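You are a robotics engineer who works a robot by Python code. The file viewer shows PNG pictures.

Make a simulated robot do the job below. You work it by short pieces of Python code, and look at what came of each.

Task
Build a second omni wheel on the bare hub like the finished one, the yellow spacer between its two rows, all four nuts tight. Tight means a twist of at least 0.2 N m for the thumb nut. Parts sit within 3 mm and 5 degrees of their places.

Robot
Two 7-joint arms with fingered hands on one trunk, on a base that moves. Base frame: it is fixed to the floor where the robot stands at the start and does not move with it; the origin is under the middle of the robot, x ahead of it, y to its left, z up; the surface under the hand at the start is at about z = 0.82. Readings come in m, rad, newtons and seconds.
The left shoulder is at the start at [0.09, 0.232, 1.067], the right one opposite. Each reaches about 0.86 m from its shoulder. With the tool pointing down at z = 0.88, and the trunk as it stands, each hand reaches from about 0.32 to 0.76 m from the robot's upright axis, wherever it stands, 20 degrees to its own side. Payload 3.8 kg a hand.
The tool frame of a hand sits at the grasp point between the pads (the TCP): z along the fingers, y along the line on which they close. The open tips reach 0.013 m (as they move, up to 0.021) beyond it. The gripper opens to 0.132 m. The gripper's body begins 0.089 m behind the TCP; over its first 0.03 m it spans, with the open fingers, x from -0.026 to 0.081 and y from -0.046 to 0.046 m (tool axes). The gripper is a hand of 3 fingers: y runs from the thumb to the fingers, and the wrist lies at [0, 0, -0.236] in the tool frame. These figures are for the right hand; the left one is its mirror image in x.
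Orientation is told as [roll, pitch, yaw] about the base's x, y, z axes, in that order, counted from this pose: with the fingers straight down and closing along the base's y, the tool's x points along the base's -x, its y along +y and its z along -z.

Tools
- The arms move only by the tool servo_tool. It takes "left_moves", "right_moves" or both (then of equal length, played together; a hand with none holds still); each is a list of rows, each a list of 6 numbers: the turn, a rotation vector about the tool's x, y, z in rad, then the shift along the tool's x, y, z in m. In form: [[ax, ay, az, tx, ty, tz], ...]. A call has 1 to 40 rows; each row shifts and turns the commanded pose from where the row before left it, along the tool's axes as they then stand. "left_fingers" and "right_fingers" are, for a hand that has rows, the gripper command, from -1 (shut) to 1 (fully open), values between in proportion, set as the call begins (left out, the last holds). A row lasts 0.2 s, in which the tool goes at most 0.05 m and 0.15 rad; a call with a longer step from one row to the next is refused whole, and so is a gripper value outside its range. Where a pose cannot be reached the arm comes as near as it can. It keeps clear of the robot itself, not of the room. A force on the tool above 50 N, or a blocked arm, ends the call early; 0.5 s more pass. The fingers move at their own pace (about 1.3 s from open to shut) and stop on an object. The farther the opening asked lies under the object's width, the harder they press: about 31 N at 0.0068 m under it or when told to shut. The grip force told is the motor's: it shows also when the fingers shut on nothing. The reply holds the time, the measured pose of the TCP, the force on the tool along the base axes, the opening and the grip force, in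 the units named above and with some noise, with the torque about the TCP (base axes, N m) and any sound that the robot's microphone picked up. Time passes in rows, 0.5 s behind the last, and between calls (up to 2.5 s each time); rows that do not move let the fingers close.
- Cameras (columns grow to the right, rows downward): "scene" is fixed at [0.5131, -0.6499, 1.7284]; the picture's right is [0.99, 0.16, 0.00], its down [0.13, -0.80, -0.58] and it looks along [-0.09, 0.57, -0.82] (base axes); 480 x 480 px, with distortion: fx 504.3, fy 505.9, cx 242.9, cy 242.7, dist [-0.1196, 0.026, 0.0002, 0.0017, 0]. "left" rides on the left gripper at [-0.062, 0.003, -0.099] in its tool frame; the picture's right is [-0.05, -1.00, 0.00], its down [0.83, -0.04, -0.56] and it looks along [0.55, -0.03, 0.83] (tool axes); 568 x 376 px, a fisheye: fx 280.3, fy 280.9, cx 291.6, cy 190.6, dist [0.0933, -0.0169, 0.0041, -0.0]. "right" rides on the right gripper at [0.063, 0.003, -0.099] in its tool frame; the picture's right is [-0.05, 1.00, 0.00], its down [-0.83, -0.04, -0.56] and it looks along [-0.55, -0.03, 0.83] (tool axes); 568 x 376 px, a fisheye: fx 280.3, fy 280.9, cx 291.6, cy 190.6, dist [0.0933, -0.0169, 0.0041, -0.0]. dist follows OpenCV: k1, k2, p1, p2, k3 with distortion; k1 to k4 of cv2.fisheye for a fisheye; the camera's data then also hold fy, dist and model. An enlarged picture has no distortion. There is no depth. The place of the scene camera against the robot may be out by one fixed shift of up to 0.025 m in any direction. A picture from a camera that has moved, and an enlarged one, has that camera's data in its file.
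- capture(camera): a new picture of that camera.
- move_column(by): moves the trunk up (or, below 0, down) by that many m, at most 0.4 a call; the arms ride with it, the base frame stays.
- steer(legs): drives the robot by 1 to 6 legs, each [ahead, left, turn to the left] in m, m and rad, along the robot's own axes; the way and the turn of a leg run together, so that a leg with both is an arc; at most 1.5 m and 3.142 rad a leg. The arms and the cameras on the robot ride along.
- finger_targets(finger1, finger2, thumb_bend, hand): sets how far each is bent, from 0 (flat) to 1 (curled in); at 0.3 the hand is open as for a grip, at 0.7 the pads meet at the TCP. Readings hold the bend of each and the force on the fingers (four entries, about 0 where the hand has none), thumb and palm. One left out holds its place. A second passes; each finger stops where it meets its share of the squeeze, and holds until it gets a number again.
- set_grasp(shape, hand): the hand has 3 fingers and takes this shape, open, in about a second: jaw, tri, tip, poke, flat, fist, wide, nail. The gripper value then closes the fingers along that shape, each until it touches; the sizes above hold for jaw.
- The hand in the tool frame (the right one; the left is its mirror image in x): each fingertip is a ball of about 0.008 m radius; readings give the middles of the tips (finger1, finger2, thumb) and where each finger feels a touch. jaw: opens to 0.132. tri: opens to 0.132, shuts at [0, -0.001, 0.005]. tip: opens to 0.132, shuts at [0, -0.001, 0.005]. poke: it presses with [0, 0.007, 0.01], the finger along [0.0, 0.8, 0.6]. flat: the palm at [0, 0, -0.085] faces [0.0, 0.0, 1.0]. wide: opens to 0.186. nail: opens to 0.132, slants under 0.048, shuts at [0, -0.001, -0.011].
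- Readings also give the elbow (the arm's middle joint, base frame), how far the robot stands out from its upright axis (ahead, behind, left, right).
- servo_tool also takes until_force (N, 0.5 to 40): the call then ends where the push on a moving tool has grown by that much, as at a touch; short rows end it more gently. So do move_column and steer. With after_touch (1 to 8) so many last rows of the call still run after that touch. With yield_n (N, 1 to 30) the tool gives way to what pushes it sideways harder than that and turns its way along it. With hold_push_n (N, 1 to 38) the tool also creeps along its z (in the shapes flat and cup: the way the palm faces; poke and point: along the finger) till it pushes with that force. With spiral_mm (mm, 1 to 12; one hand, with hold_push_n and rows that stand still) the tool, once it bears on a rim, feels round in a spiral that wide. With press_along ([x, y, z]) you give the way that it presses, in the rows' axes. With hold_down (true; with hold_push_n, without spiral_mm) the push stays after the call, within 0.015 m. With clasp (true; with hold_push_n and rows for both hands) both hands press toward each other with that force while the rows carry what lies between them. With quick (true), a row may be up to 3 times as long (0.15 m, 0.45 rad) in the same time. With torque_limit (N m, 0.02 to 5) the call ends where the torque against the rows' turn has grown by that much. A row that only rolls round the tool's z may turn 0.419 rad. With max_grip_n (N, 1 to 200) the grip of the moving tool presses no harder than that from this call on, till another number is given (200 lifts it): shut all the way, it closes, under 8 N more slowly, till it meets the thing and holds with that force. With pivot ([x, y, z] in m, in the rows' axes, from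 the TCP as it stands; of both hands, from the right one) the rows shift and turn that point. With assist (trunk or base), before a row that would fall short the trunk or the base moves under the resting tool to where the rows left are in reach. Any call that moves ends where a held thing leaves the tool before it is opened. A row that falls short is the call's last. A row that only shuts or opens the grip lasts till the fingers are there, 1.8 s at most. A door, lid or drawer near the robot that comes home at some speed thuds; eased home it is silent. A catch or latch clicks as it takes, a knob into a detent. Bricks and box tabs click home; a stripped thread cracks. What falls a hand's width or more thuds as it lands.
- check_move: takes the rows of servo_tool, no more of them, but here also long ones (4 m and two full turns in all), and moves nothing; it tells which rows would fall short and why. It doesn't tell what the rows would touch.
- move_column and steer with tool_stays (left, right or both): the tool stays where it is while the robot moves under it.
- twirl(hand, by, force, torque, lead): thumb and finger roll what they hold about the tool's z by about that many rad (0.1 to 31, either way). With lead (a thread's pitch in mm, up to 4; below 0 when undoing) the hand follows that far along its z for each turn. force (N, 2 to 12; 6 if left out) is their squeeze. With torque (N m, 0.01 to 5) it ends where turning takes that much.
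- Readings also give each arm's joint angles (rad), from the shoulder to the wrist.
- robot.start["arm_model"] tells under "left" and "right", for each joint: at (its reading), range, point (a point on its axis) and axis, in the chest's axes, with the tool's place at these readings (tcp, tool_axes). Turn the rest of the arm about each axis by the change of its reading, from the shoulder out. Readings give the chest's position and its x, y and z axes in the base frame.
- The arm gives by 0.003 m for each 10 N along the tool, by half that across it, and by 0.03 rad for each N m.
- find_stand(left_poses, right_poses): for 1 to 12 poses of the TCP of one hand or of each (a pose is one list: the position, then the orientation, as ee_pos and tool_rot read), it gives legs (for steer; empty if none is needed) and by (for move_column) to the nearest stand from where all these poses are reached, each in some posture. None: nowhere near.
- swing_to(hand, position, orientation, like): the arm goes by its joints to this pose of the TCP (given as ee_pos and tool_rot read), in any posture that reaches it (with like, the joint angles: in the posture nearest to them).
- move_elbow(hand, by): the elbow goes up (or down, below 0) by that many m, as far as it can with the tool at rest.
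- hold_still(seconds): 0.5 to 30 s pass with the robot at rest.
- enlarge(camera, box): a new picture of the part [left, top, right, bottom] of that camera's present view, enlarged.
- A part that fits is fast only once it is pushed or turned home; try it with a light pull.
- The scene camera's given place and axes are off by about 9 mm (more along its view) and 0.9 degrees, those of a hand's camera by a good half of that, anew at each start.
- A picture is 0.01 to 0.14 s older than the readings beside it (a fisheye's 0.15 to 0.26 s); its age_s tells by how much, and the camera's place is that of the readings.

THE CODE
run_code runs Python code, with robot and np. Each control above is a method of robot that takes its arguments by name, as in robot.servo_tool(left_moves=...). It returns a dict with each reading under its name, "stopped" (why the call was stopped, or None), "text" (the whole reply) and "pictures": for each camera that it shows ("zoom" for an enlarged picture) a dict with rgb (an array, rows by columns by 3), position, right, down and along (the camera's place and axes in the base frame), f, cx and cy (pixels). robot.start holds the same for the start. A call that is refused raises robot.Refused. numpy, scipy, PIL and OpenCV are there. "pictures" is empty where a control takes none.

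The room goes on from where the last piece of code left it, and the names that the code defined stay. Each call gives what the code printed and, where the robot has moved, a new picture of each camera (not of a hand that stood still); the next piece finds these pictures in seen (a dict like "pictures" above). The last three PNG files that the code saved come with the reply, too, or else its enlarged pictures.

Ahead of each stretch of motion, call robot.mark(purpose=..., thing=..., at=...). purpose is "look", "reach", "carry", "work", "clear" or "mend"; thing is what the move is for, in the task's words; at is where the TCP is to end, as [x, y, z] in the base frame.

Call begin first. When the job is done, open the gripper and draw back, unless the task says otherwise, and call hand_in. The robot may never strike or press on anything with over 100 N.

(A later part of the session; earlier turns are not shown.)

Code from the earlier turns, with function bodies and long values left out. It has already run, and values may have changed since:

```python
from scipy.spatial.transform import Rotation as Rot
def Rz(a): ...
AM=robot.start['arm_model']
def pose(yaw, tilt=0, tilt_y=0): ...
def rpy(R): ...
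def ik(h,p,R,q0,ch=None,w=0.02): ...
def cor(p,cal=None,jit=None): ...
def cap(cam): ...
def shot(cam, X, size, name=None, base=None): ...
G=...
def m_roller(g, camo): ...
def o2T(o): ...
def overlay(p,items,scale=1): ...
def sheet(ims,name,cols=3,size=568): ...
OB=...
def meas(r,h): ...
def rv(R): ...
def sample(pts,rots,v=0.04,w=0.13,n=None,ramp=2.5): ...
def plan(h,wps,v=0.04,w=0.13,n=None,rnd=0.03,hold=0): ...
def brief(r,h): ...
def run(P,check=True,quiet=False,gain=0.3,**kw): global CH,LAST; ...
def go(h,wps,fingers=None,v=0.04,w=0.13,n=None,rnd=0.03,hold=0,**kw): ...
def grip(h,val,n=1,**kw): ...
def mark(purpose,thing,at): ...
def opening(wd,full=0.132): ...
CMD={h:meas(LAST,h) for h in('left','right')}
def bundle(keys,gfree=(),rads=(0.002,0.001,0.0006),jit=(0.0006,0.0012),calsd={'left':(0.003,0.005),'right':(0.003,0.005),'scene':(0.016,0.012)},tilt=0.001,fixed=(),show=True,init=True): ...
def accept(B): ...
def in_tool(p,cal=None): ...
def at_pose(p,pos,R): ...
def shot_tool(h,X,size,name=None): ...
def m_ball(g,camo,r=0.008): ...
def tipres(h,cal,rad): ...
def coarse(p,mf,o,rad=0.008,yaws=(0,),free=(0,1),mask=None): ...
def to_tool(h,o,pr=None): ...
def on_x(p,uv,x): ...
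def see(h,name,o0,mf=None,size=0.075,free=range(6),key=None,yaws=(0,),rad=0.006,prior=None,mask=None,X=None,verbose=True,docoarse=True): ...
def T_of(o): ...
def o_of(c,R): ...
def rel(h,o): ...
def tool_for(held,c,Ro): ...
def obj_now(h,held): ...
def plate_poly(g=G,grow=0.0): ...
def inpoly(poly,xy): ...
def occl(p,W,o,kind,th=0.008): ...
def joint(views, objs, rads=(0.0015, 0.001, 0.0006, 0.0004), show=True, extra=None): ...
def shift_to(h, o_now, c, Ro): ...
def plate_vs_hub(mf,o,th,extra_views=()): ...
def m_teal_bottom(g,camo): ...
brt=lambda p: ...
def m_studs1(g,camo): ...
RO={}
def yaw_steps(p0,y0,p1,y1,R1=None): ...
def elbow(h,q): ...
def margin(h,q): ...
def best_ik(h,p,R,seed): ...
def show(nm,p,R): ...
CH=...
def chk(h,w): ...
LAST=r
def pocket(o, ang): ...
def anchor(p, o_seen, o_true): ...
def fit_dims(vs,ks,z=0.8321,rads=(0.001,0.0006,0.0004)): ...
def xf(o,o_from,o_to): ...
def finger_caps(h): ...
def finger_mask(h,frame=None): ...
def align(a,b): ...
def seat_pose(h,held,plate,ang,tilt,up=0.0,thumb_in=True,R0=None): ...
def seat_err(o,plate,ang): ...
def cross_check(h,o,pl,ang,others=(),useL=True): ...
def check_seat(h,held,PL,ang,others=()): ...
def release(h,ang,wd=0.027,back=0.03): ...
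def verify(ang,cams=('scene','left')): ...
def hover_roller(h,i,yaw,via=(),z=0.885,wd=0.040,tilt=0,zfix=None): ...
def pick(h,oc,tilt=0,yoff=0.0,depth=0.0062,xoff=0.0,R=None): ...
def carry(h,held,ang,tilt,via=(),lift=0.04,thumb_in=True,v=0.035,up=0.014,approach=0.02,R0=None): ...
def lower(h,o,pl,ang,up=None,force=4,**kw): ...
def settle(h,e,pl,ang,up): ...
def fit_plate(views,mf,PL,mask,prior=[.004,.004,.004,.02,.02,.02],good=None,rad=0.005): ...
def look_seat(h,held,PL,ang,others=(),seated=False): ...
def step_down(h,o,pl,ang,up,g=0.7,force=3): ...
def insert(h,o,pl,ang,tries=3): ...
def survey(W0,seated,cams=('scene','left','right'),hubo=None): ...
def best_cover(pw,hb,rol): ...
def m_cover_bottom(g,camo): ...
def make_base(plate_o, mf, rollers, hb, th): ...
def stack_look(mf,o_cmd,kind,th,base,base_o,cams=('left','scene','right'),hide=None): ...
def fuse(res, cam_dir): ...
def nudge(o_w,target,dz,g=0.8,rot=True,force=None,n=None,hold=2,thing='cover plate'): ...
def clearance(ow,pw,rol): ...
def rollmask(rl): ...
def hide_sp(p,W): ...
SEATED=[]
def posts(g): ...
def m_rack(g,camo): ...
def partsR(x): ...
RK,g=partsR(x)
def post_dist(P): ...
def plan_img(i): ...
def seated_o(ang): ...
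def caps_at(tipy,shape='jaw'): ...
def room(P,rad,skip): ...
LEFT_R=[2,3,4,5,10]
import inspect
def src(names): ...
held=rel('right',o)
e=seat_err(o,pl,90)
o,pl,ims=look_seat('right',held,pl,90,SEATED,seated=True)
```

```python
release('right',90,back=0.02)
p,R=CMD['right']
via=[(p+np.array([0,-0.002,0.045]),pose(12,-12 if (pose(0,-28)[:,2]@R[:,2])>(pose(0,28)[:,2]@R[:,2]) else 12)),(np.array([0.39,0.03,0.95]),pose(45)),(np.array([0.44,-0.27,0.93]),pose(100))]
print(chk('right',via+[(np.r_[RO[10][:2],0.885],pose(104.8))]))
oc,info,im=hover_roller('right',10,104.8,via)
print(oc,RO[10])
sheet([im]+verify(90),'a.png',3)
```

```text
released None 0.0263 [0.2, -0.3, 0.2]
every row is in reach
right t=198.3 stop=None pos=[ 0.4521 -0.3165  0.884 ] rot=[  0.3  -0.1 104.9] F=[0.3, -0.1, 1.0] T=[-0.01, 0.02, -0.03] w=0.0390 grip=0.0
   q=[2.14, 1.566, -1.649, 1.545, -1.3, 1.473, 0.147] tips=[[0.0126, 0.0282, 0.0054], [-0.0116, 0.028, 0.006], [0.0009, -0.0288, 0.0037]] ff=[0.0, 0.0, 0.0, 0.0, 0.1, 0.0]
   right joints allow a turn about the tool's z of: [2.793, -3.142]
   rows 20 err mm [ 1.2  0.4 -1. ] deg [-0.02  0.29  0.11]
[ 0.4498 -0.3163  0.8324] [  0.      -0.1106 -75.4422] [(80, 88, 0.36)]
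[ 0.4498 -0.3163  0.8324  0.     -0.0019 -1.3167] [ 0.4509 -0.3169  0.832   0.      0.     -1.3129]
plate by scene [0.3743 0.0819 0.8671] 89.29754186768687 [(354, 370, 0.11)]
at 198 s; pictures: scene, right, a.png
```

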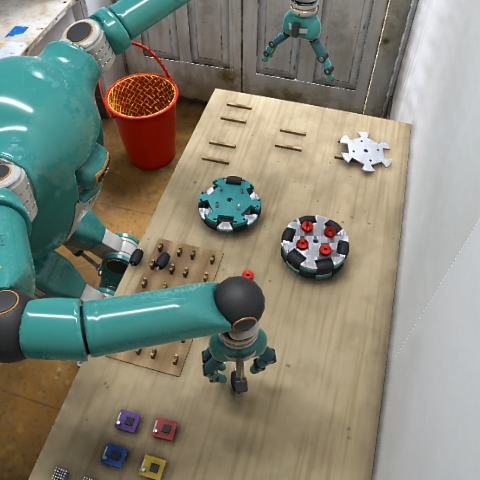

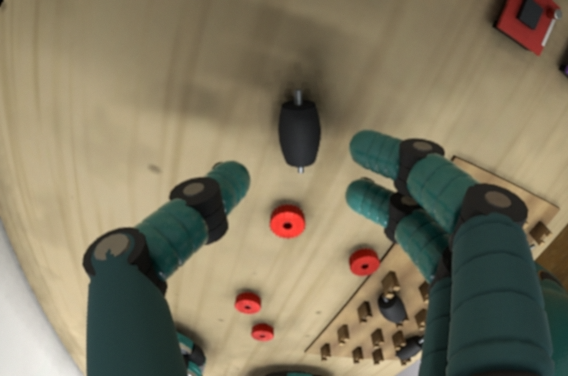

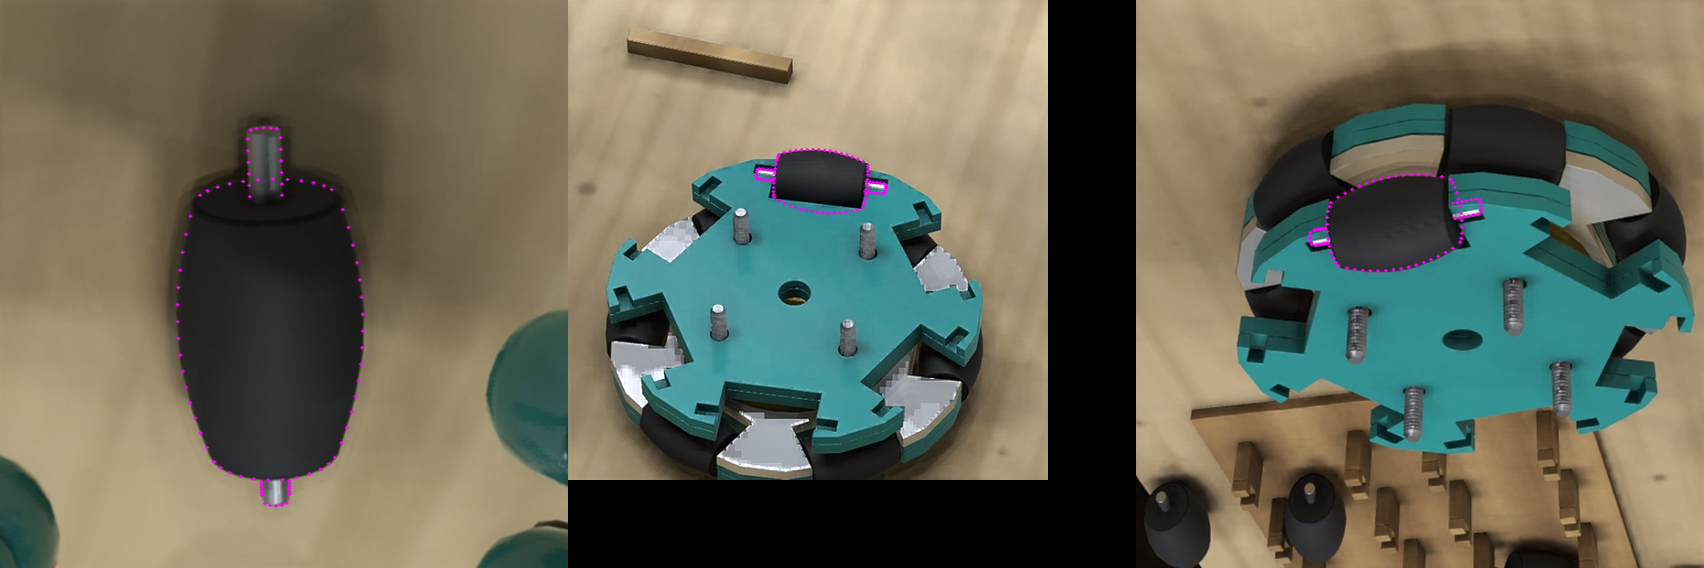

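```python
OB['p2'][:2]=[0.3743,0.0819]; OB['p2'][5]=np.radians(89.3)
SEATED[:]=[seated_o(90)]
NUT0=[(0.374,-0.218),(0.438,-0.087),(0.460,-0.142),(0.444,-0.250)]
NV=[at_pose(shot('right',np.r_[n,0.828],0.022),*CMD['right']) for n in NUT0]
sheet([p['rgb'] for p in NV],'b.png',2)
HR,im=pick('right',oc,depth=0.0068)
sheet([im],'a.png',1)
```

```text
width 0.0197 [2.9, 3.1, 0.0, 0.1, 6.0, 0.1] [1.0, 0.7, 0.4] [[0.0125, 0.0164, 0.0051], [-0.0121, 0.016, 0.0061], [-0.0005, -0.018, 0.0043]]
held [-0.43 -0.01  5.76] [ 1.32 -0.7 ] [(53, 88, 0.42)]
at 201 s; pictures: scene, right, b.png, a.png
```

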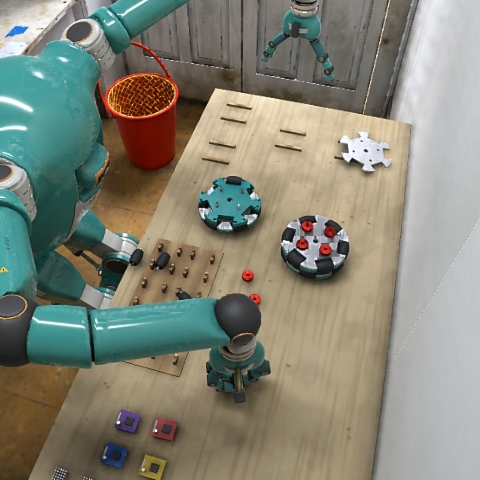

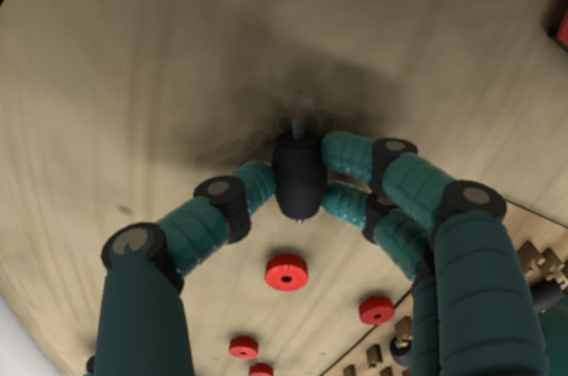

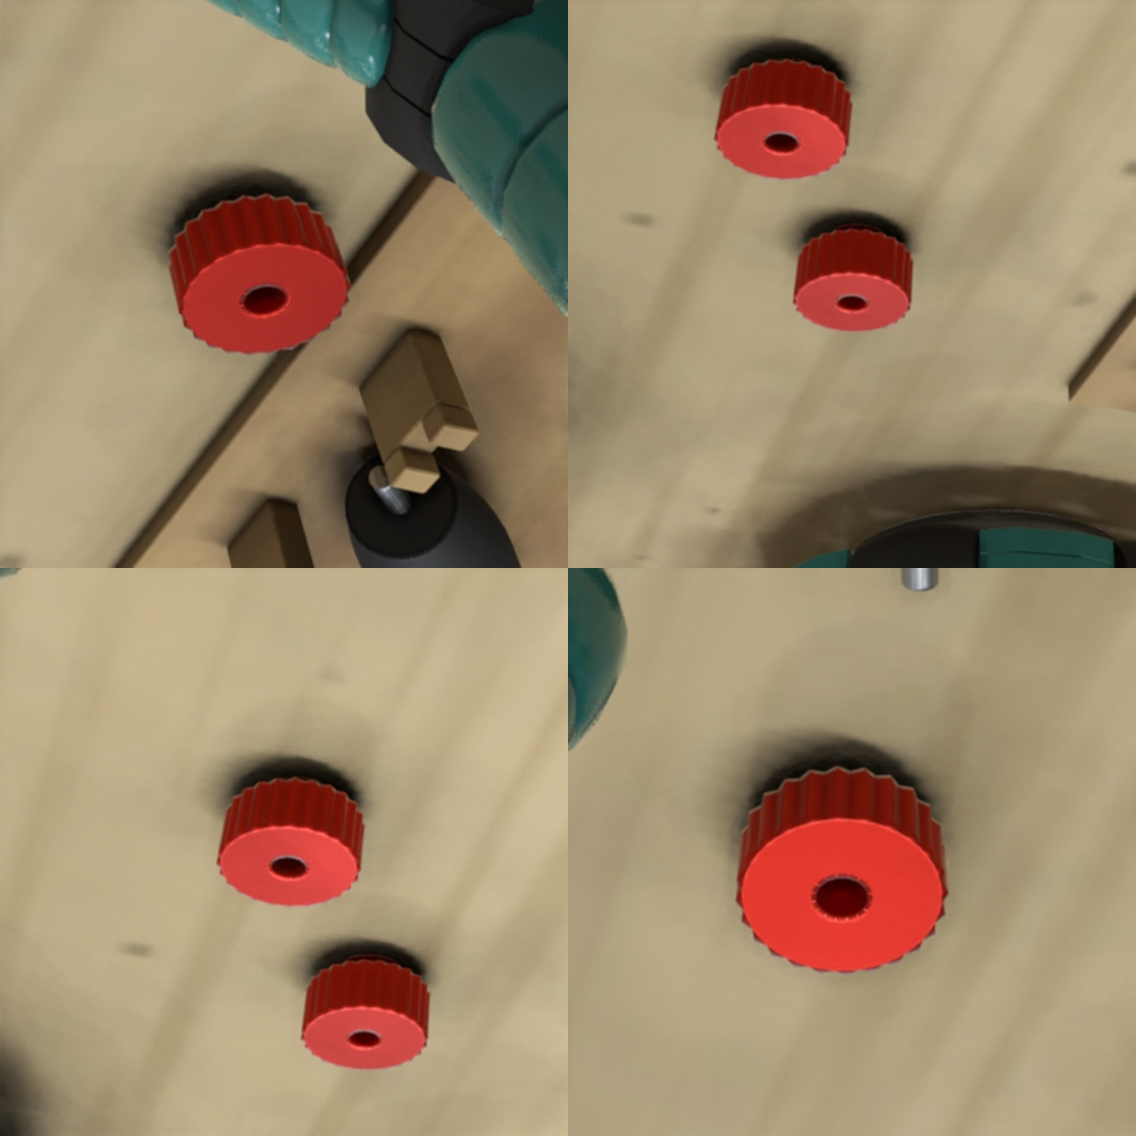

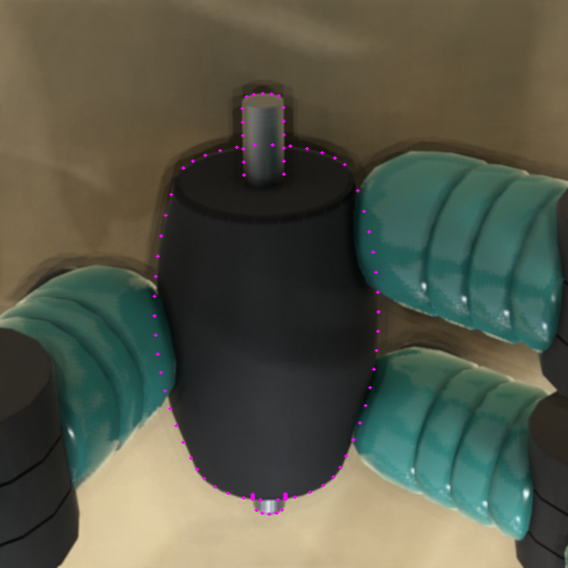

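```python
ANG_=30
tp,tR=seat_pose('right',HR,OB['p2'],30,28,0.021,True,None); print(tp,np.degrees(rpy(tR)))
def lean(ang,yaw,tilt):
    # upright at this yaw, then leant toward the base direction ang
    ax=Rz(np.radians(ang+90))[:,0]; return Rot.from_rotvec(ax*np.radians(tilt)).as_matrix()@pose(yaw)
print(np.degrees(np.linalg.norm(rv(lean(30,300,28)@tR.T))))
via=[(np.array([0.445,-0.2,0.925]),pose(165)),(np.array([0.435,-0.06,0.94]),lean(30,225,6)),(np.array([0.428,0.06,0.94]),lean(30,280,20))]
p,R=CMD['right']
print(chk('right',[(p+[0,0,0.04],R)]+via+[(tp+[0,0,0.02],tR),(tp,tR),(tp-[0,0,0.021],tR)]))
```

```text
[0.4288 0.1131 0.8905] [-27.9999   0.0058 -59.2024]
0.7975918229557822
every row is in reach
at 201 s; pictures: scene
```

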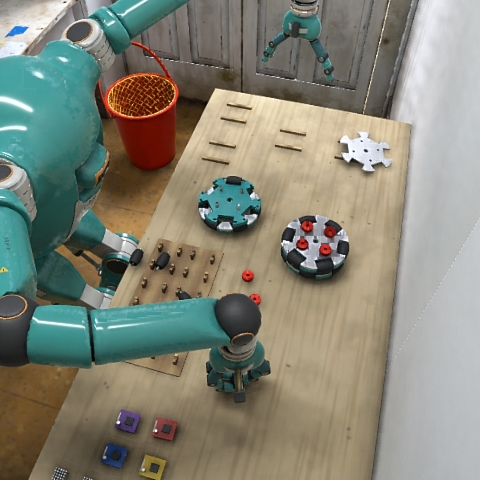

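```python
o,pl,ims=carry('right',HR,30,28,via,up=0.021)
sheet(ims,'a.png',2)
```

```text
right t=207.1 stop=None pos=[0.4281 0.1128 0.8919] rot=[-28.    0.1 -59.2] F=[0.1, -0.2, 0.1] T=[0.0, 0.0, 0.01] w=0.0197 grip=7.8
   q=[2.26, 0.25, -1.56, 0.644, -1.108, 1.997, -2.789] tips=[[0.0125, 0.0164, 0.0051], [-0.0121, 0.016, 0.0061], [-0.0005, -0.018, 0.0043]] ff=[2.9, 3.1, 0.1, 0.0, 5.6, 0.1]
   right joints allow a turn about the tool's z of: [5.934, -0.175]
   rows 31 err mm [-0.7 -0.3  1.4] deg [ 0.08  0.07 -0.04]
roller [(49, 88, 0.44)] in tool [-0.71  0.03  6.55] plate [0.3746 0.0809 0.8669] [ 0.02  0.17 89.24] [(225, 370, 0.38), (44, 370, 0.4)]
radial, axial, up mm; yaw, pitch deg: [-0.36  0.79 20.97 -0.65 -0.44]  if unshifted [-0.03  1.08 21.69 -0.05  0.17]
at 207 s; pictures: scene, right, a.png
```

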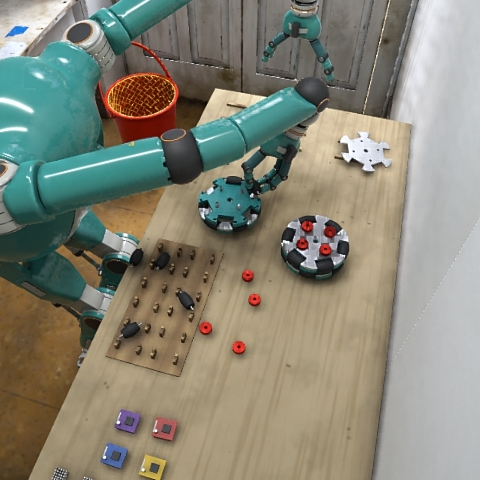

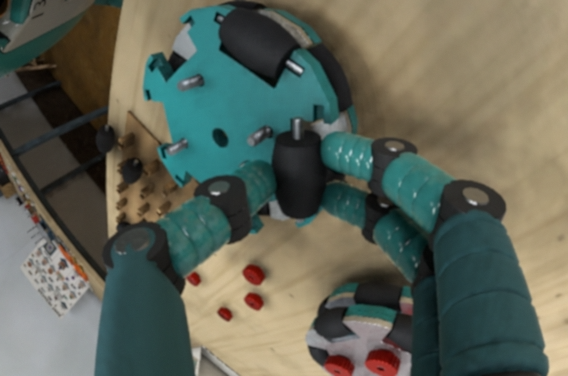

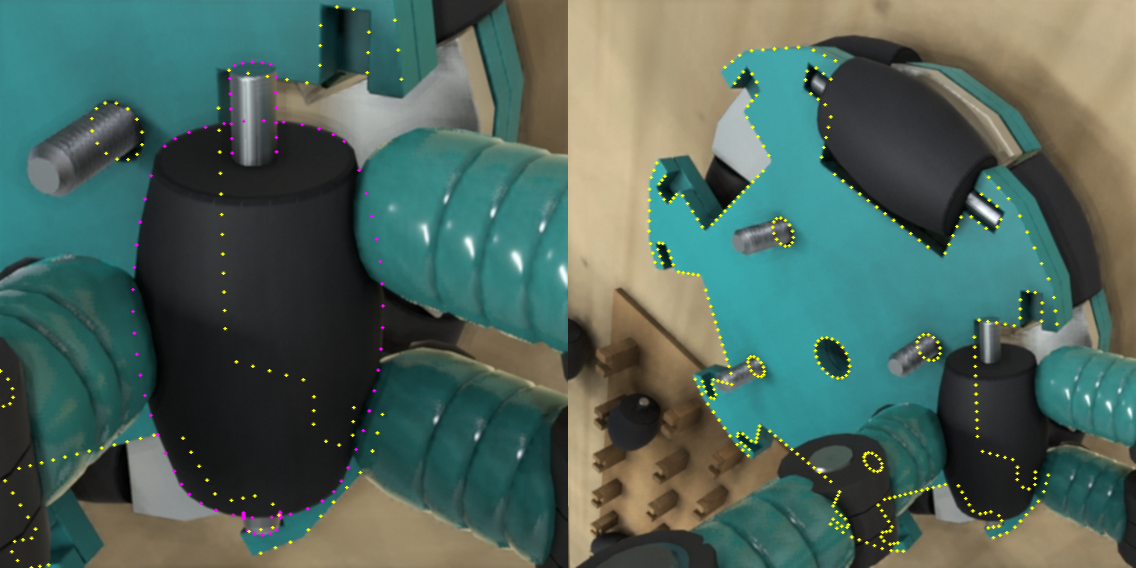

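```python
o,pl,ims=insert('right',o,pl,30)
sheet(ims,'a.png',2)
```

```text
down None [-0.1, 0.5, 0.2] [2.6, 3.3, 0.0, 0.1, 5.5, 0.0]
roller [(53, 88, 0.42)] in tool [-0.75  0.27  6.64] plate [0.3739 0.0807 0.868 ] [ 0.27  0.12 89.26] [(226, 370, 0.29), (50, 370, 0.41)]
radial, axial, up mm; yaw, pitch deg: [ 0.74  0.01 11.46 -0.6  -1.37]  if unshifted [ 0.56  0.05 11.66 -0.62 -0.62]
down None [0.0, 0.2, -0.5] [2.6, 3.5, 0.0, 0.0, 5.6, 0.1]
roller [(24, 88, 0.28)] in tool [-0.52  0.21  6.35] plate [0.3735 0.0814 0.868 ] [ 0.27 -0.21 89.17] [(246, 370, 0.32), (65, 370, 0.36)]
radial, axial, up mm; yaw, pitch deg: [ 0.32 -0.38  0.85  0.31 -0.02]  if unshifted [ 0.25 -0.61  0.56 -0.1  -0.28]
at 210 s; pictures: scene, right, a.png
```

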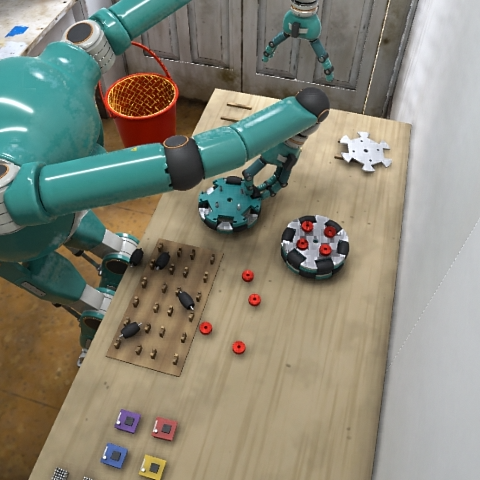

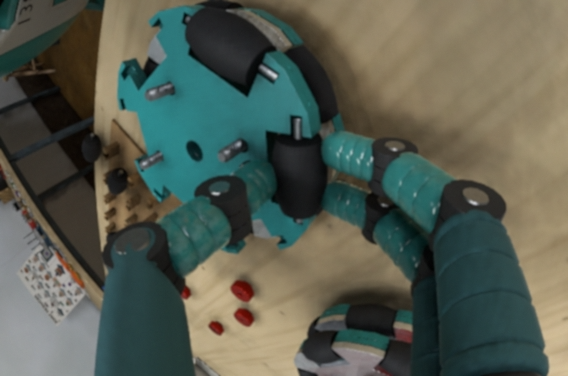

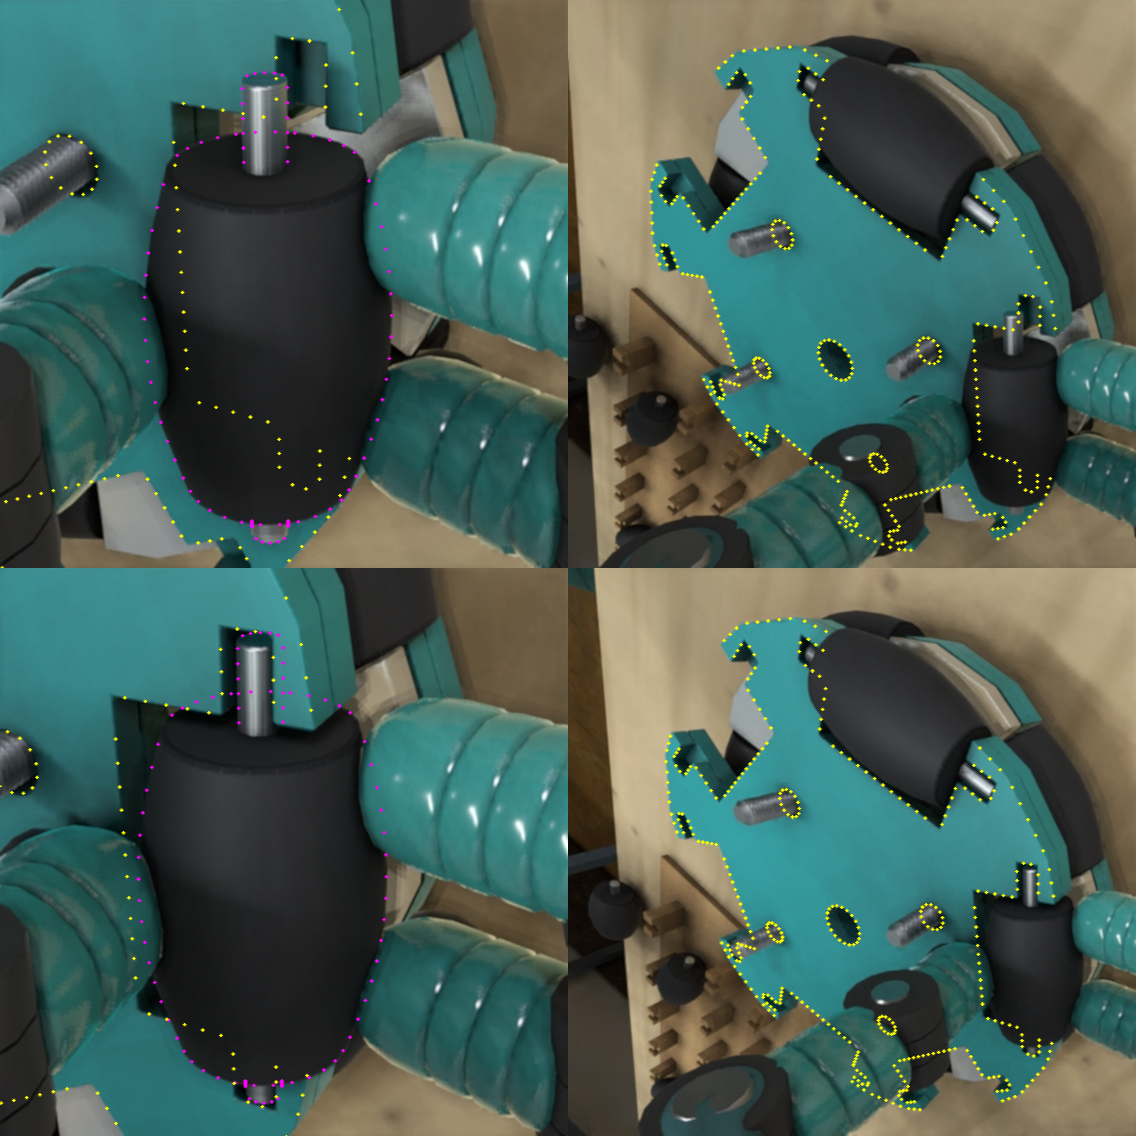

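```python
ims=[plan_img(i) for i in (2,3,4,5)]
b=cap('scene')
for i in (2,3,4,5): ims.append(overlay(cor(shot('scene',RO[i][:3],0.045,base=b)),[(m_roller,RO[i])]))
sheet(ims,'a.png',4)
q0=np.array(LAST['right_joints'] if 'right_joints' in LAST else [2.26,0.25,-1.56,0.644,-1.108,1.997,-2.789])
print([k for k in LAST.keys()])
print(LEFT_R, RO[2])
for yw,q7 in((80.2,1.9),(260.2,-1.2)):
  for tx in(-20,-14,-8,0,8,14,20):
    row=[]
    for ty in(-20,-14,-8,0,8,14,20):
        R=pose(yw,tx,ty); tg=RO[2][:3]-R@np.array([0,0,0.0062])
        P,rad=caps_at(0.026); rm=room(tg+P@R.T,rad,2)
        q,e=ik('right',tg,R,[2.3,1.5,-1.6,2.2,-1.2,1.4,q7]); q2,e2=ik('right',tg+[0,0,0.05],R,q)
        row.append('%5.1f/%s'%(rm*1000,'ok' if max(e,e2)<5e-4 else '--'))
    print(yw,tx,' '.join(row))
```

```text
['stopped', 'text', 'time', 'left_ee_pos', 'left_tool_rot', 'left_contact_force', 'left_mean force', 'left_wrist_torque', 'left_width', 'left_finger_force', 'left_shape', 'left_bend', 'left_finger forces', 'left_fingertips', 'left_joint angles', 'left_elbow', 'right_ee_pos', 'right_tool_rot', 'right_contact_force', 'right_mean force', 'right_wrist_torque', 'right_width', 'right_finger_force', 'right_shape', 'right_bend', 'right_finger forces', 'right_fingertips', 'right_touch', 'right_joint angles', 'right_elbow', "right joints allow a turn about the tool's z of", 'trunk travel left (down, up)', 'robot x, y, heading', 'stands out', 'chest position', 'chest axes', 'pictures']
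[2, 3, 4, 5, 10] [ 0.1962 -0.0772  0.832   0.      0.      1.3994]
80.2 -20  -8.8/ok  -8.7/ok  -8.4/ok  -8.1/ok  -7.6/ok  -6.6/ok  -6.4/ok
80.2 -14  -5.9/--  -6.0/--  -6.1/--  -6.1/ok  -5.7/ok  -4.2/ok  -3.8/ok
80.2 -8  -3.2/--  -2.9/--  -2.7/--  -2.7/--  -2.6/ok  -2.1/ok  -1.8/ok
80.2 0  -0.0/--   0.6/--   0.7/--   0.7/--   0.7/--   0.9/--  -0.0/ok
80.2 8  -4.1/--  -2.6/--  -1.1/--   1.1/--  -1.1/--  -2.6/--  -4.1/--
80.2 14  -6.9/--  -5.5/--  -4.0/--  -1.9/--  -4.0/--  -5.5/--  -6.9/--
80.2 20  -9.6/--  -8.2/--  -6.7/--  -4.7/--  -6.7/--  -8.2/--  -9.6/--
260.2 -20  -4.5/--  -4.2/--  -3.8/--  -3.4/--  -3.8/--  -4.2/--  -4.5/--
260.2 -14  -1.5/--  -1.2/--  -0.8/--  -0.3/--  -0.8/--  -1.2/--  -1.5/--
260.2 -8   0.7/--   2.0/--   2.2/--   1.3/--   0.5/--  -0.6/--  -1.6/--
260.2 0  -2.3/ok  -1.8/--  -2.0/--  -2.9/--  -3.7/--  -4.4/--  -5.1/--
260.2 8  -5.9/ok  -5.9/ok  -5.8/ok  -6.8/--  -8.6/--  -7.7/--  -7.2/--
260.2 14  -8.0/ok  -8.6/ok  -8.6/ok  -8.6/ok  -8.6/--  -8.5/--  -7.5/--
260.2 20  -9.6/ok  -9.0/ok  -8.8/ok  -8.6/ok  -8.6/ok  -8.5/ok  -9.6/ok
at 210 s; pictures: none, as the robot has not moved
```

```python
import os
print(os.getcwd(), os.listdir('.')[:20])
sheet(ims,'plan.png',4)
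print(LAST['trunk travel left (down, up)'],LAST['robot x, y, heading'],LAST['chest position'],LAST['stands out'])
```

```text
/workdir/runs/start0 ['o3.png', 'now.json', '.link', 'r.png', 'lib3.py', '.new', 'a.png', 'g.png', 'lib4.py', '.mark', 'h.png', 'map.png', '.shown', 'lib6.py', 'o1.png', 'lib2.py', 'printed.txt', 'lib5.py', 'o2.png', 'lib7.py']
[-0.353, 0.128] [-0.088, 0.0925, -0.006] [-0.0423, 0.0924, 1.051] [0.678, 0.28, 0.517, 0.309]
at 210 s; pictures: none, as the robot has not moved
```

View /workdir/runs/start0/plan.png

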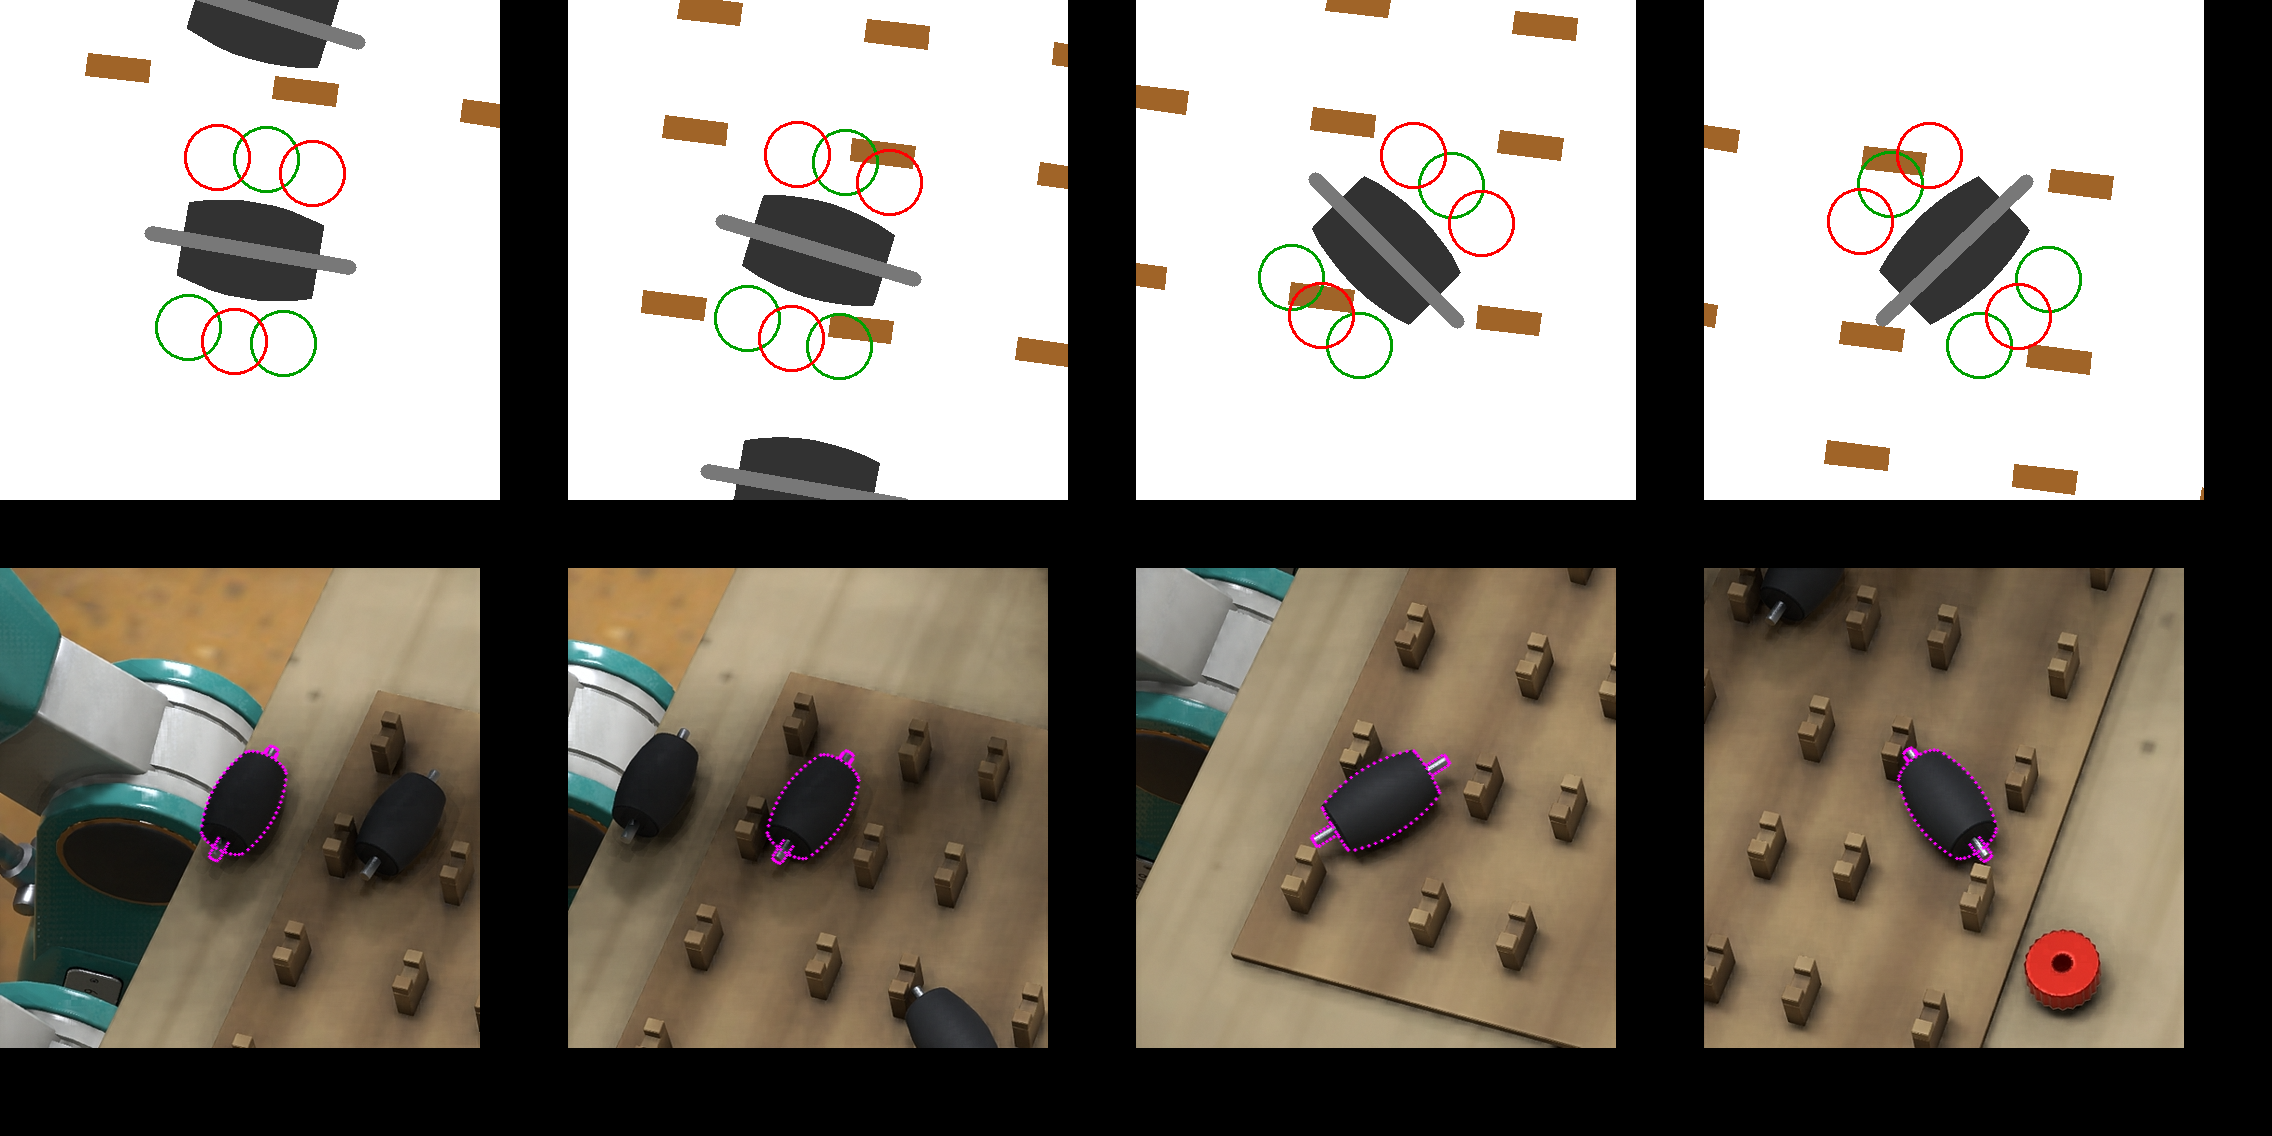

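```python
LEFT_R[:]=[2,3,4,5]
print(np.round(AM['right']['range'],2).tolist())
c0,Rc0=CH
def margin(q): rg=np.array(AM['right']['range']); return np.minimum(q-rg[:,0],rg[:,1]-q)
def test(ch):
    out=[]
    T=[('r2',RO[2][:3]+[0,0,0.0062],pose(80.2),1.9),('r2h',RO[2][:3]+[0,0,0.08],pose(80.2),1.9),('r3',RO[3][:3]+[0,0,0.006],pose(73),1.8),('r4',RO[4][:3]+[0,0,0.006],pose(45),1.7),('r4b',RO[4][:3]+[0,0,0.006],pose(225),-1.4),('r5',RO[5][:3]+[0,0,0.006],pose(134),0.3)]
    for a,q7 in((150,2.4),(210,1.4),(270,-.4),(330,-1.7)):
        for up in(0,0.045):
            tp,tR=seat_pose('right',HR,OB['p2'],a,28,up,True,None); T.append((str(a)+('u' if up else ''),tp,tR,q7))
    for nm,p_,R_,q7 in T:
        q,e=ik('right',p_,R_,[2.3,1.2,-1.6,1.9,-1.2,1.4,q7],ch); m=margin(q)
        out.append('%s:%s%.2f(j%d)'%(nm,'' if e<5e-4 else 'X',m.min(),m.argmin()+1))
    return ' '.join(out)
for d in([0,0,0],[-0.03,0,0],[-0.05,0,0],[-0.07,0,0],[0,0.05,0],[-0.03,0.04,0],[0,0,0.04],[0,0,0.08],[0,0,-0.04]):
    print(d,test((c0+np.array(d),Rc0)))
```

```text
[[-1.15, 2.97], [-0.4, 2.57], [-2.57, 2.57], [0.03, 2.51], [-2.86, 2.86], [-2.01, 2.01], [-3.0, 3.0]]
[0, 0, 0] r2:X0.02(j1) r2h:X0.02(j4) r3:0.04(j4) r4:0.02(j4) r4b:0.02(j4) r5:0.27(j4) 150:0.46(j1) 150u:0.40(j1) 210:0.04(j4) 210u:0.06(j4) 270:0.47(j4) 270u:0.49(j4) 330:0.47(j6) 330u:0.40(j6)
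[-0.03, 0, 0] r2:X0.02(j1) r2h:X0.02(j4) r3:0.14(j4) r4:0.10(j4) r4b:0.10(j4) r5:0.38(j4) 150:0.49(j1) 150u:0.42(j1) 210:0.13(j4) 210u:0.15(j4) 270:0.59(j4) 270u:0.61(j4) 330:0.40(j6) 330u:0.32(j6)
[-0.05, 0, 0] r2:0.02(j4) r2h:0.06(j4) r3:0.21(j4) r4:0.17(j4) r4b:0.17(j4) r5:0.46(j4) 150:0.50(j1) 150u:0.44(j1) 210:0.19(j4) 210u:0.21(j4) 270:0.68(j4) 270u:0.70(j4) 330:0.34(j6) 330u:0.26(j6)
[-0.07, 0, 0] r2:0.07(j4) r2h:0.12(j4) r3:0.29(j4) r4:0.24(j4) r4b:0.24(j4) r5:0.54(j4) 150:0.51(j6) 150u:0.45(j1) 210:0.26(j4) 210u:0.28(j4) 270:0.77(j4) 270u:0.79(j4) 330:0.26(j6) 330u:0.18(j6)
[0, 0.05, 0] r2:X0.02(j1) r2h:X0.02(j4) r3:0.02(j4) r4:0.09(j4) r4b:0.09(j4) r5:0.30(j4) 150:0.33(j4) 150u:0.35(j4) 210:X0.02(j1) 210u:X0.02(j4) 270:0.46(j4) 270u:0.48(j4) 330:0.46(j6) 330u:0.38(j6)
[-0.03, 0.04, 0] r2:X0.02(j1) r2h:X0.02(j4) r3:0.12(j4) r4:0.17(j4) r4b:0.17(j4) r5:0.40(j4) 150:0.44(j4) 150u:0.44(j1) 210:0.07(j4) 210u:0.09(j4) 270:0.58(j4) 270u:0.60(j4) 330:0.39(j6) 330u:0.32(j6)
[0, 0, 0.04] r2:X0.02(j1) r2h:X0.02(j4) r3:0.04(j4) r4:0.02(j4) r4b:0.02(j4) r5:0.27(j4) 150:0.42(j7) 150u:0.45(j1) 210:0.04(j4) 210u:0.04(j4) 270:0.47(j4) 270u:0.47(j4) 330:0.53(j6) 330u:0.47(j6)
[0, 0, 0.08] r2:X0.02(j3) r2h:X0.02(j1) r3:0.06(j4) r4:0.03(j4) r4b:0.03(j4) r5:0.28(j4) 150:0.38(j7) 150u:0.43(j7) 210:0.06(j4) 210u:0.04(j4) 270:0.49(j4) 270u:0.47(j4) 330:0.58(j6) 330u:0.52(j6)
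[0, 0, -0.04] r2:X0.02(j4) r2h:X0.02(j4) r3:0.06(j4) r4:0.03(j4) r4b:0.03(j4) r5:0.29(j4) 150:0.40(j1) 150u:0.34(j1) 210:0.05(j4) 210u:0.10(j4) 270:0.49(j4) 270u:0.53(j4) 330:0.41(j6) 330u:0.33(j6)
at 210 s; pictures: none, as the robot has not moved
```

```python
def barrel_dist(P,o):
    c,R=o2T(o); Q=(P-c)@R; xs=np.linspace(-0.017,0.017,35); rs=0.01194-(0.01194-0.00876)*(xs/0.017)**2
    rr=np.hypot(Q[:,1],Q[:,2]); d=np.hypot(Q[:,0,None]-xs,np.maximum(rr[:,None]-rs,0)).min(1)
    da=np.hypot(np.maximum(np.abs(Q[:,0])-0.025,0),np.maximum(rr-0.002,0))
    return np.minimum(d,da)
for yw in(80.2,260.2):
    res=[]
    for tx in(-8,-4,0,4,8):
        R=pose(yw,tx)
        for tipy in(0.022,0.023,0.024,0.025,0.026):
            P0,rad=caps_at(tipy)
            for yo in np.arange(-0.003,0.0031,0.001):
                tg=RO[2][:3]-R@np.array([0,yo,0.0062]); P=tg+P0@R.T
                rm=room(P,rad,2); bd=(barrel_dist(P,RO[2])-rad).min()
                res.append((min(rm,bd),rm,bd,tx,tipy,yo))
    res.sort(reverse=True)
    for r_ in res[:5]: print(yw,np.round(np.array(r_[:3])*1000,1),r_[3:])
```

```text
80.2 [3.3 3.3 3.4] (4, 0.023, np.float64(0.001))
80.2 [3.2 3.2 4.2] (4, 0.024, np.float64(0.0))
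80.2 [3.2 3.2 3.2] (4, 0.023, np.float64(0.0))
80.2 [3.1 3.1 3.2] (4, 0.024, np.float64(-0.001))
80.2 [3.1 3.1 4.2] (4, 0.025, np.float64(-0.001))
260.2 [3.  3.  3.2] (-8, 0.023, np.float64(0.0))
260.2 [2.8 2.8 4.2] (-8, 0.024, np.float64(0.0))
260.2 [2.8 2.8 3.4] (-8, 0.023, np.float64(0.001))
260.2 [2.7 2.7 4.4] (-8, 0.024, np.float64(0.001))
260.2 [2.6 2.6 3.4] (-8, 0.024, np.float64(0.002))
at 210 s; pictures: none, as the robot has not moved
```

```python
release('right',30,back=0.02)
p,R=CMD['right']
tg=np.array([0.40,0.045,0.94]); mark('reach','roller',tg)
r=go('right',[(p+np.array([-0.004,-0.002,0.04]),lean(30,290,14)),(tg,pose(235))],fingers=opening(0.031),w=0.15)
mark('reach','roller',tg-[0.07,0,0])
r=robot.steer(legs=[[-0.07,0,0]]); LAST=r; print(r['stopped'],r['robot x, y, heading'])
for h in('left','right'): CMD[h]=meas(r,h)
CH=(np.array(r['chest position']),np.array(r['chest axes']).T); print(CH,c0,Rc0)
sheet(verify(30),'a.png',2)
```

```text
released None 0.0277 [0.3, -0.2, -0.5]
right t=214.7 stop=None pos=[0.4018 0.0442 0.9411] rot=[   0.    -0.1 -124.9] F=[0.5, 0.4, -0.5] T=[-0.02, 0.05, 0.03] w=0.0329 grip=0.0
   q=[2.519, 0.904, -1.716, 1.707, -1.089, 1.393, -1.307] tips=[[0.012, 0.0237, 0.0041], [-0.012, 0.0228, 0.0056], [-0.0001, -0.025, 0.0037]] ff=[0.0, 0.1, 0.0, 0.1, 0.1, 0.1]
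   right joints allow a turn about the tool's z of: [4.538, -1.745]
   rows 11 err mm [ 1.8 -0.8  1.1] deg [-0.05  0.03  0.1 ]
None [-0.1561, 0.0925, -0.006]
(array([-0.1116,  0.0921,  1.052 ]), array([[ 0.8754,  0.0017,  0.4833],
       [-0.0015,  1.    , -0.0008],
       [-0.4833,  0.    ,  0.8754]])) [-0.0423  0.0924  1.051 ] [[ 0.876   0.0017  0.4822]
 [-0.0015  1.     -0.0008]
 [-0.4822  0.      0.876 ]]
plate by scene [0.3743 0.0819 0.8671] 89.30924737821975 [(252, 370, 0.16)]
at 216 s; pictures: scene, right, left, a.png
```

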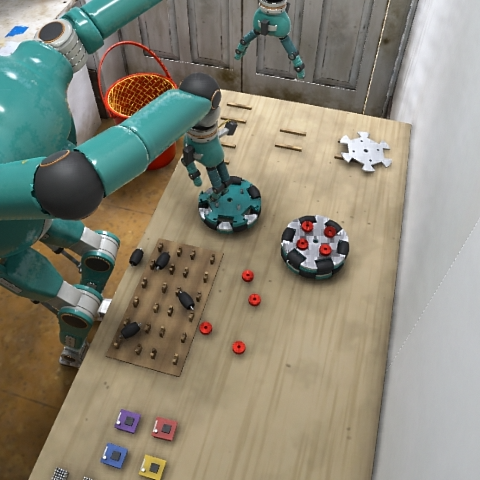

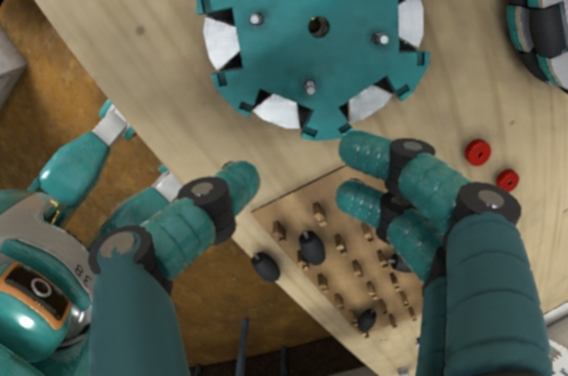

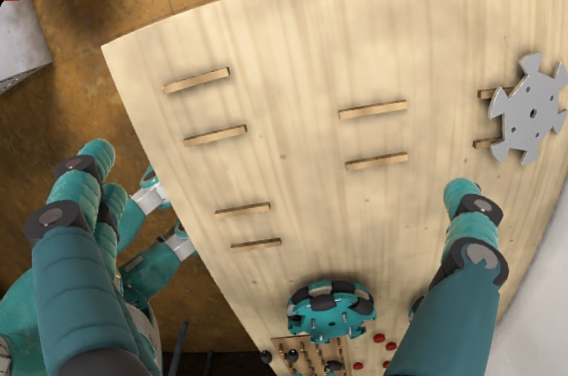

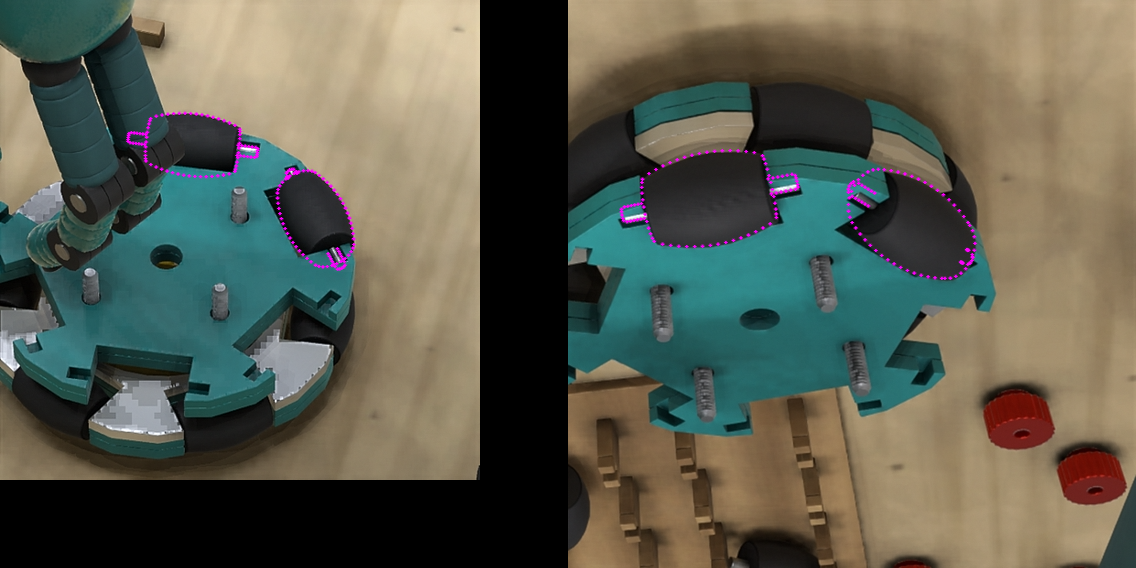

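```python
via=[(np.array([0.27,-0.015,0.925]),pose(160)),(np.array([0.21,-0.065,0.905]),pose(95))]
print(chk('right',via+[(np.r_[RO[2][:2],0.882],pose(80.2,2)),(np.r_[RO[2][:2],0.8382],pose(80.2,2))]))
oc,info,im=hover_roller('right',2,80.2,via,z=0.882,wd=0.031,tilt=2)
print(oc,RO[2])
q=at_pose(shot('right',RO[2][:3]+[0.025,0,0],0.06),*CMD['right'])
sheet([im,overlay(q,[(m_roller,oc),(m_roller,RO[3]),(m_rack,RK,(255,255,0))])],'a.png',2)
```

```text
every row is in reach
right t=220.7 stop=None pos=[ 0.1943 -0.0774  0.882 ] rot=[-1.8  0.  80. ] F=[0.3, -0.1, 0.4] T=[-0.03, -0.01, -0.01] w=0.0329 grip=0.0
   q=[2.616, 1.37, -1.92, 2.449, -1.293, 1.208, 1.641] tips=[[0.012, 0.0237, 0.0041], [-0.012, 0.0228, 0.0056], [-0.0001, -0.025, 0.0037]] ff=[0.0, 0.0, 0.0, 0.0, 0.0, 0.1]
   right joints allow a turn about the tool's z of: [1.396, -4.712]
   rows 22 err mm [-1.9 -0.2  0. ] deg [ 0.04  0.22 -0.16]
[ 0.1982 -0.0774  0.8332] [ 0.      0.5782 79.9559] [(82, 88, 0.42)]
[ 0.1982 -0.0774  0.8332  0.      0.0101  1.3955] [ 0.1962 -0.0772  0.832   0.      0.      1.3994]
at 221 s; pictures: scene, right, a.png
```

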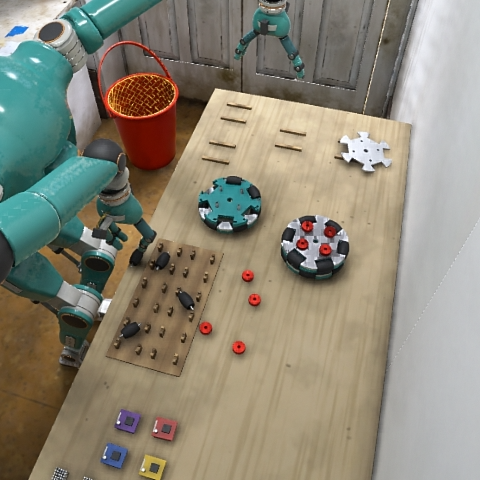

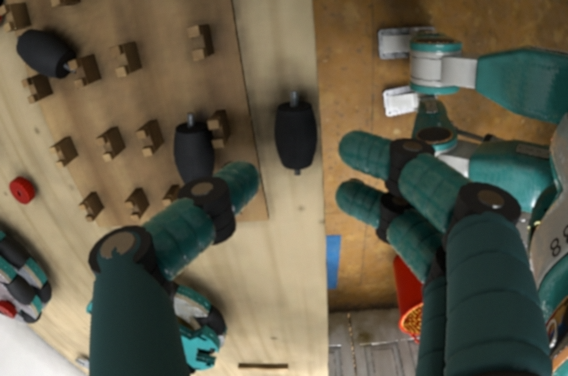

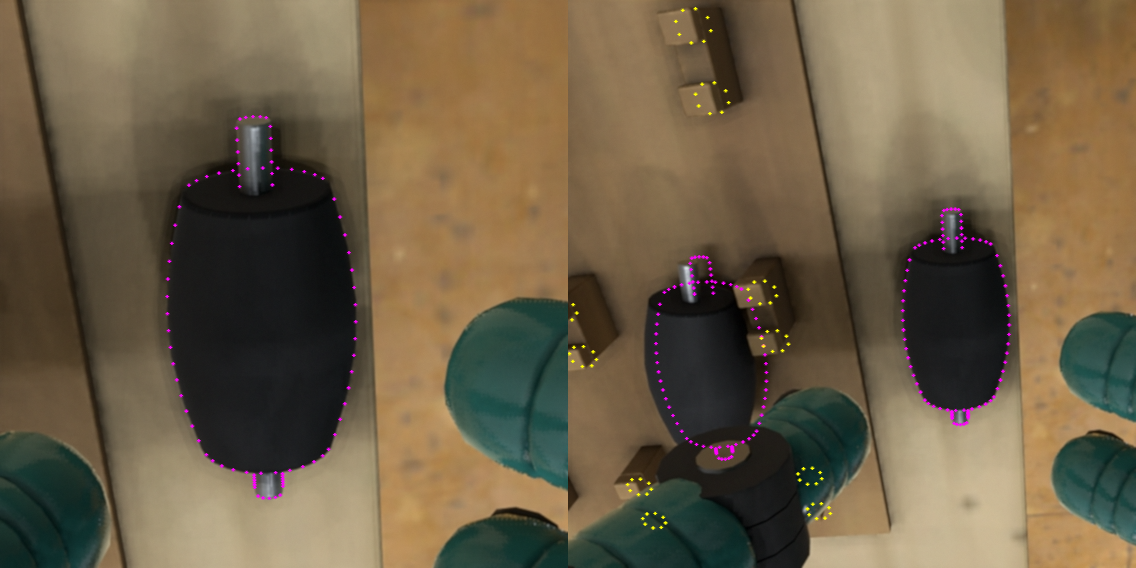

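```python
oc2=oc.copy(); oc2[0]=0.1968; oc2[2]=0.8326
HR,im=pick('right',oc2,tilt=2,depth=0.0068)
print(LAST['right_ee_pos'],CMD['right'][0])
sheet([im],'a.png',1)
```

```text
width 0.0174 [3.9, 3.0, 0.0, 0.0, 6.7, 0.0] [-0.9, -0.7, 0.5] [[0.0127, 0.0174, 0.0056], [-0.012, 0.0176, 0.0052], [-0.0007, -0.0173, 0.004]]
held [0.01 0.76 6.47] [1.6  0.48] [(54, 88, 0.43)]
[0.1974, -0.0776, 0.8409] [ 0.197  -0.0775  0.8401]
at 224 s; pictures: scene, right, a.png
```

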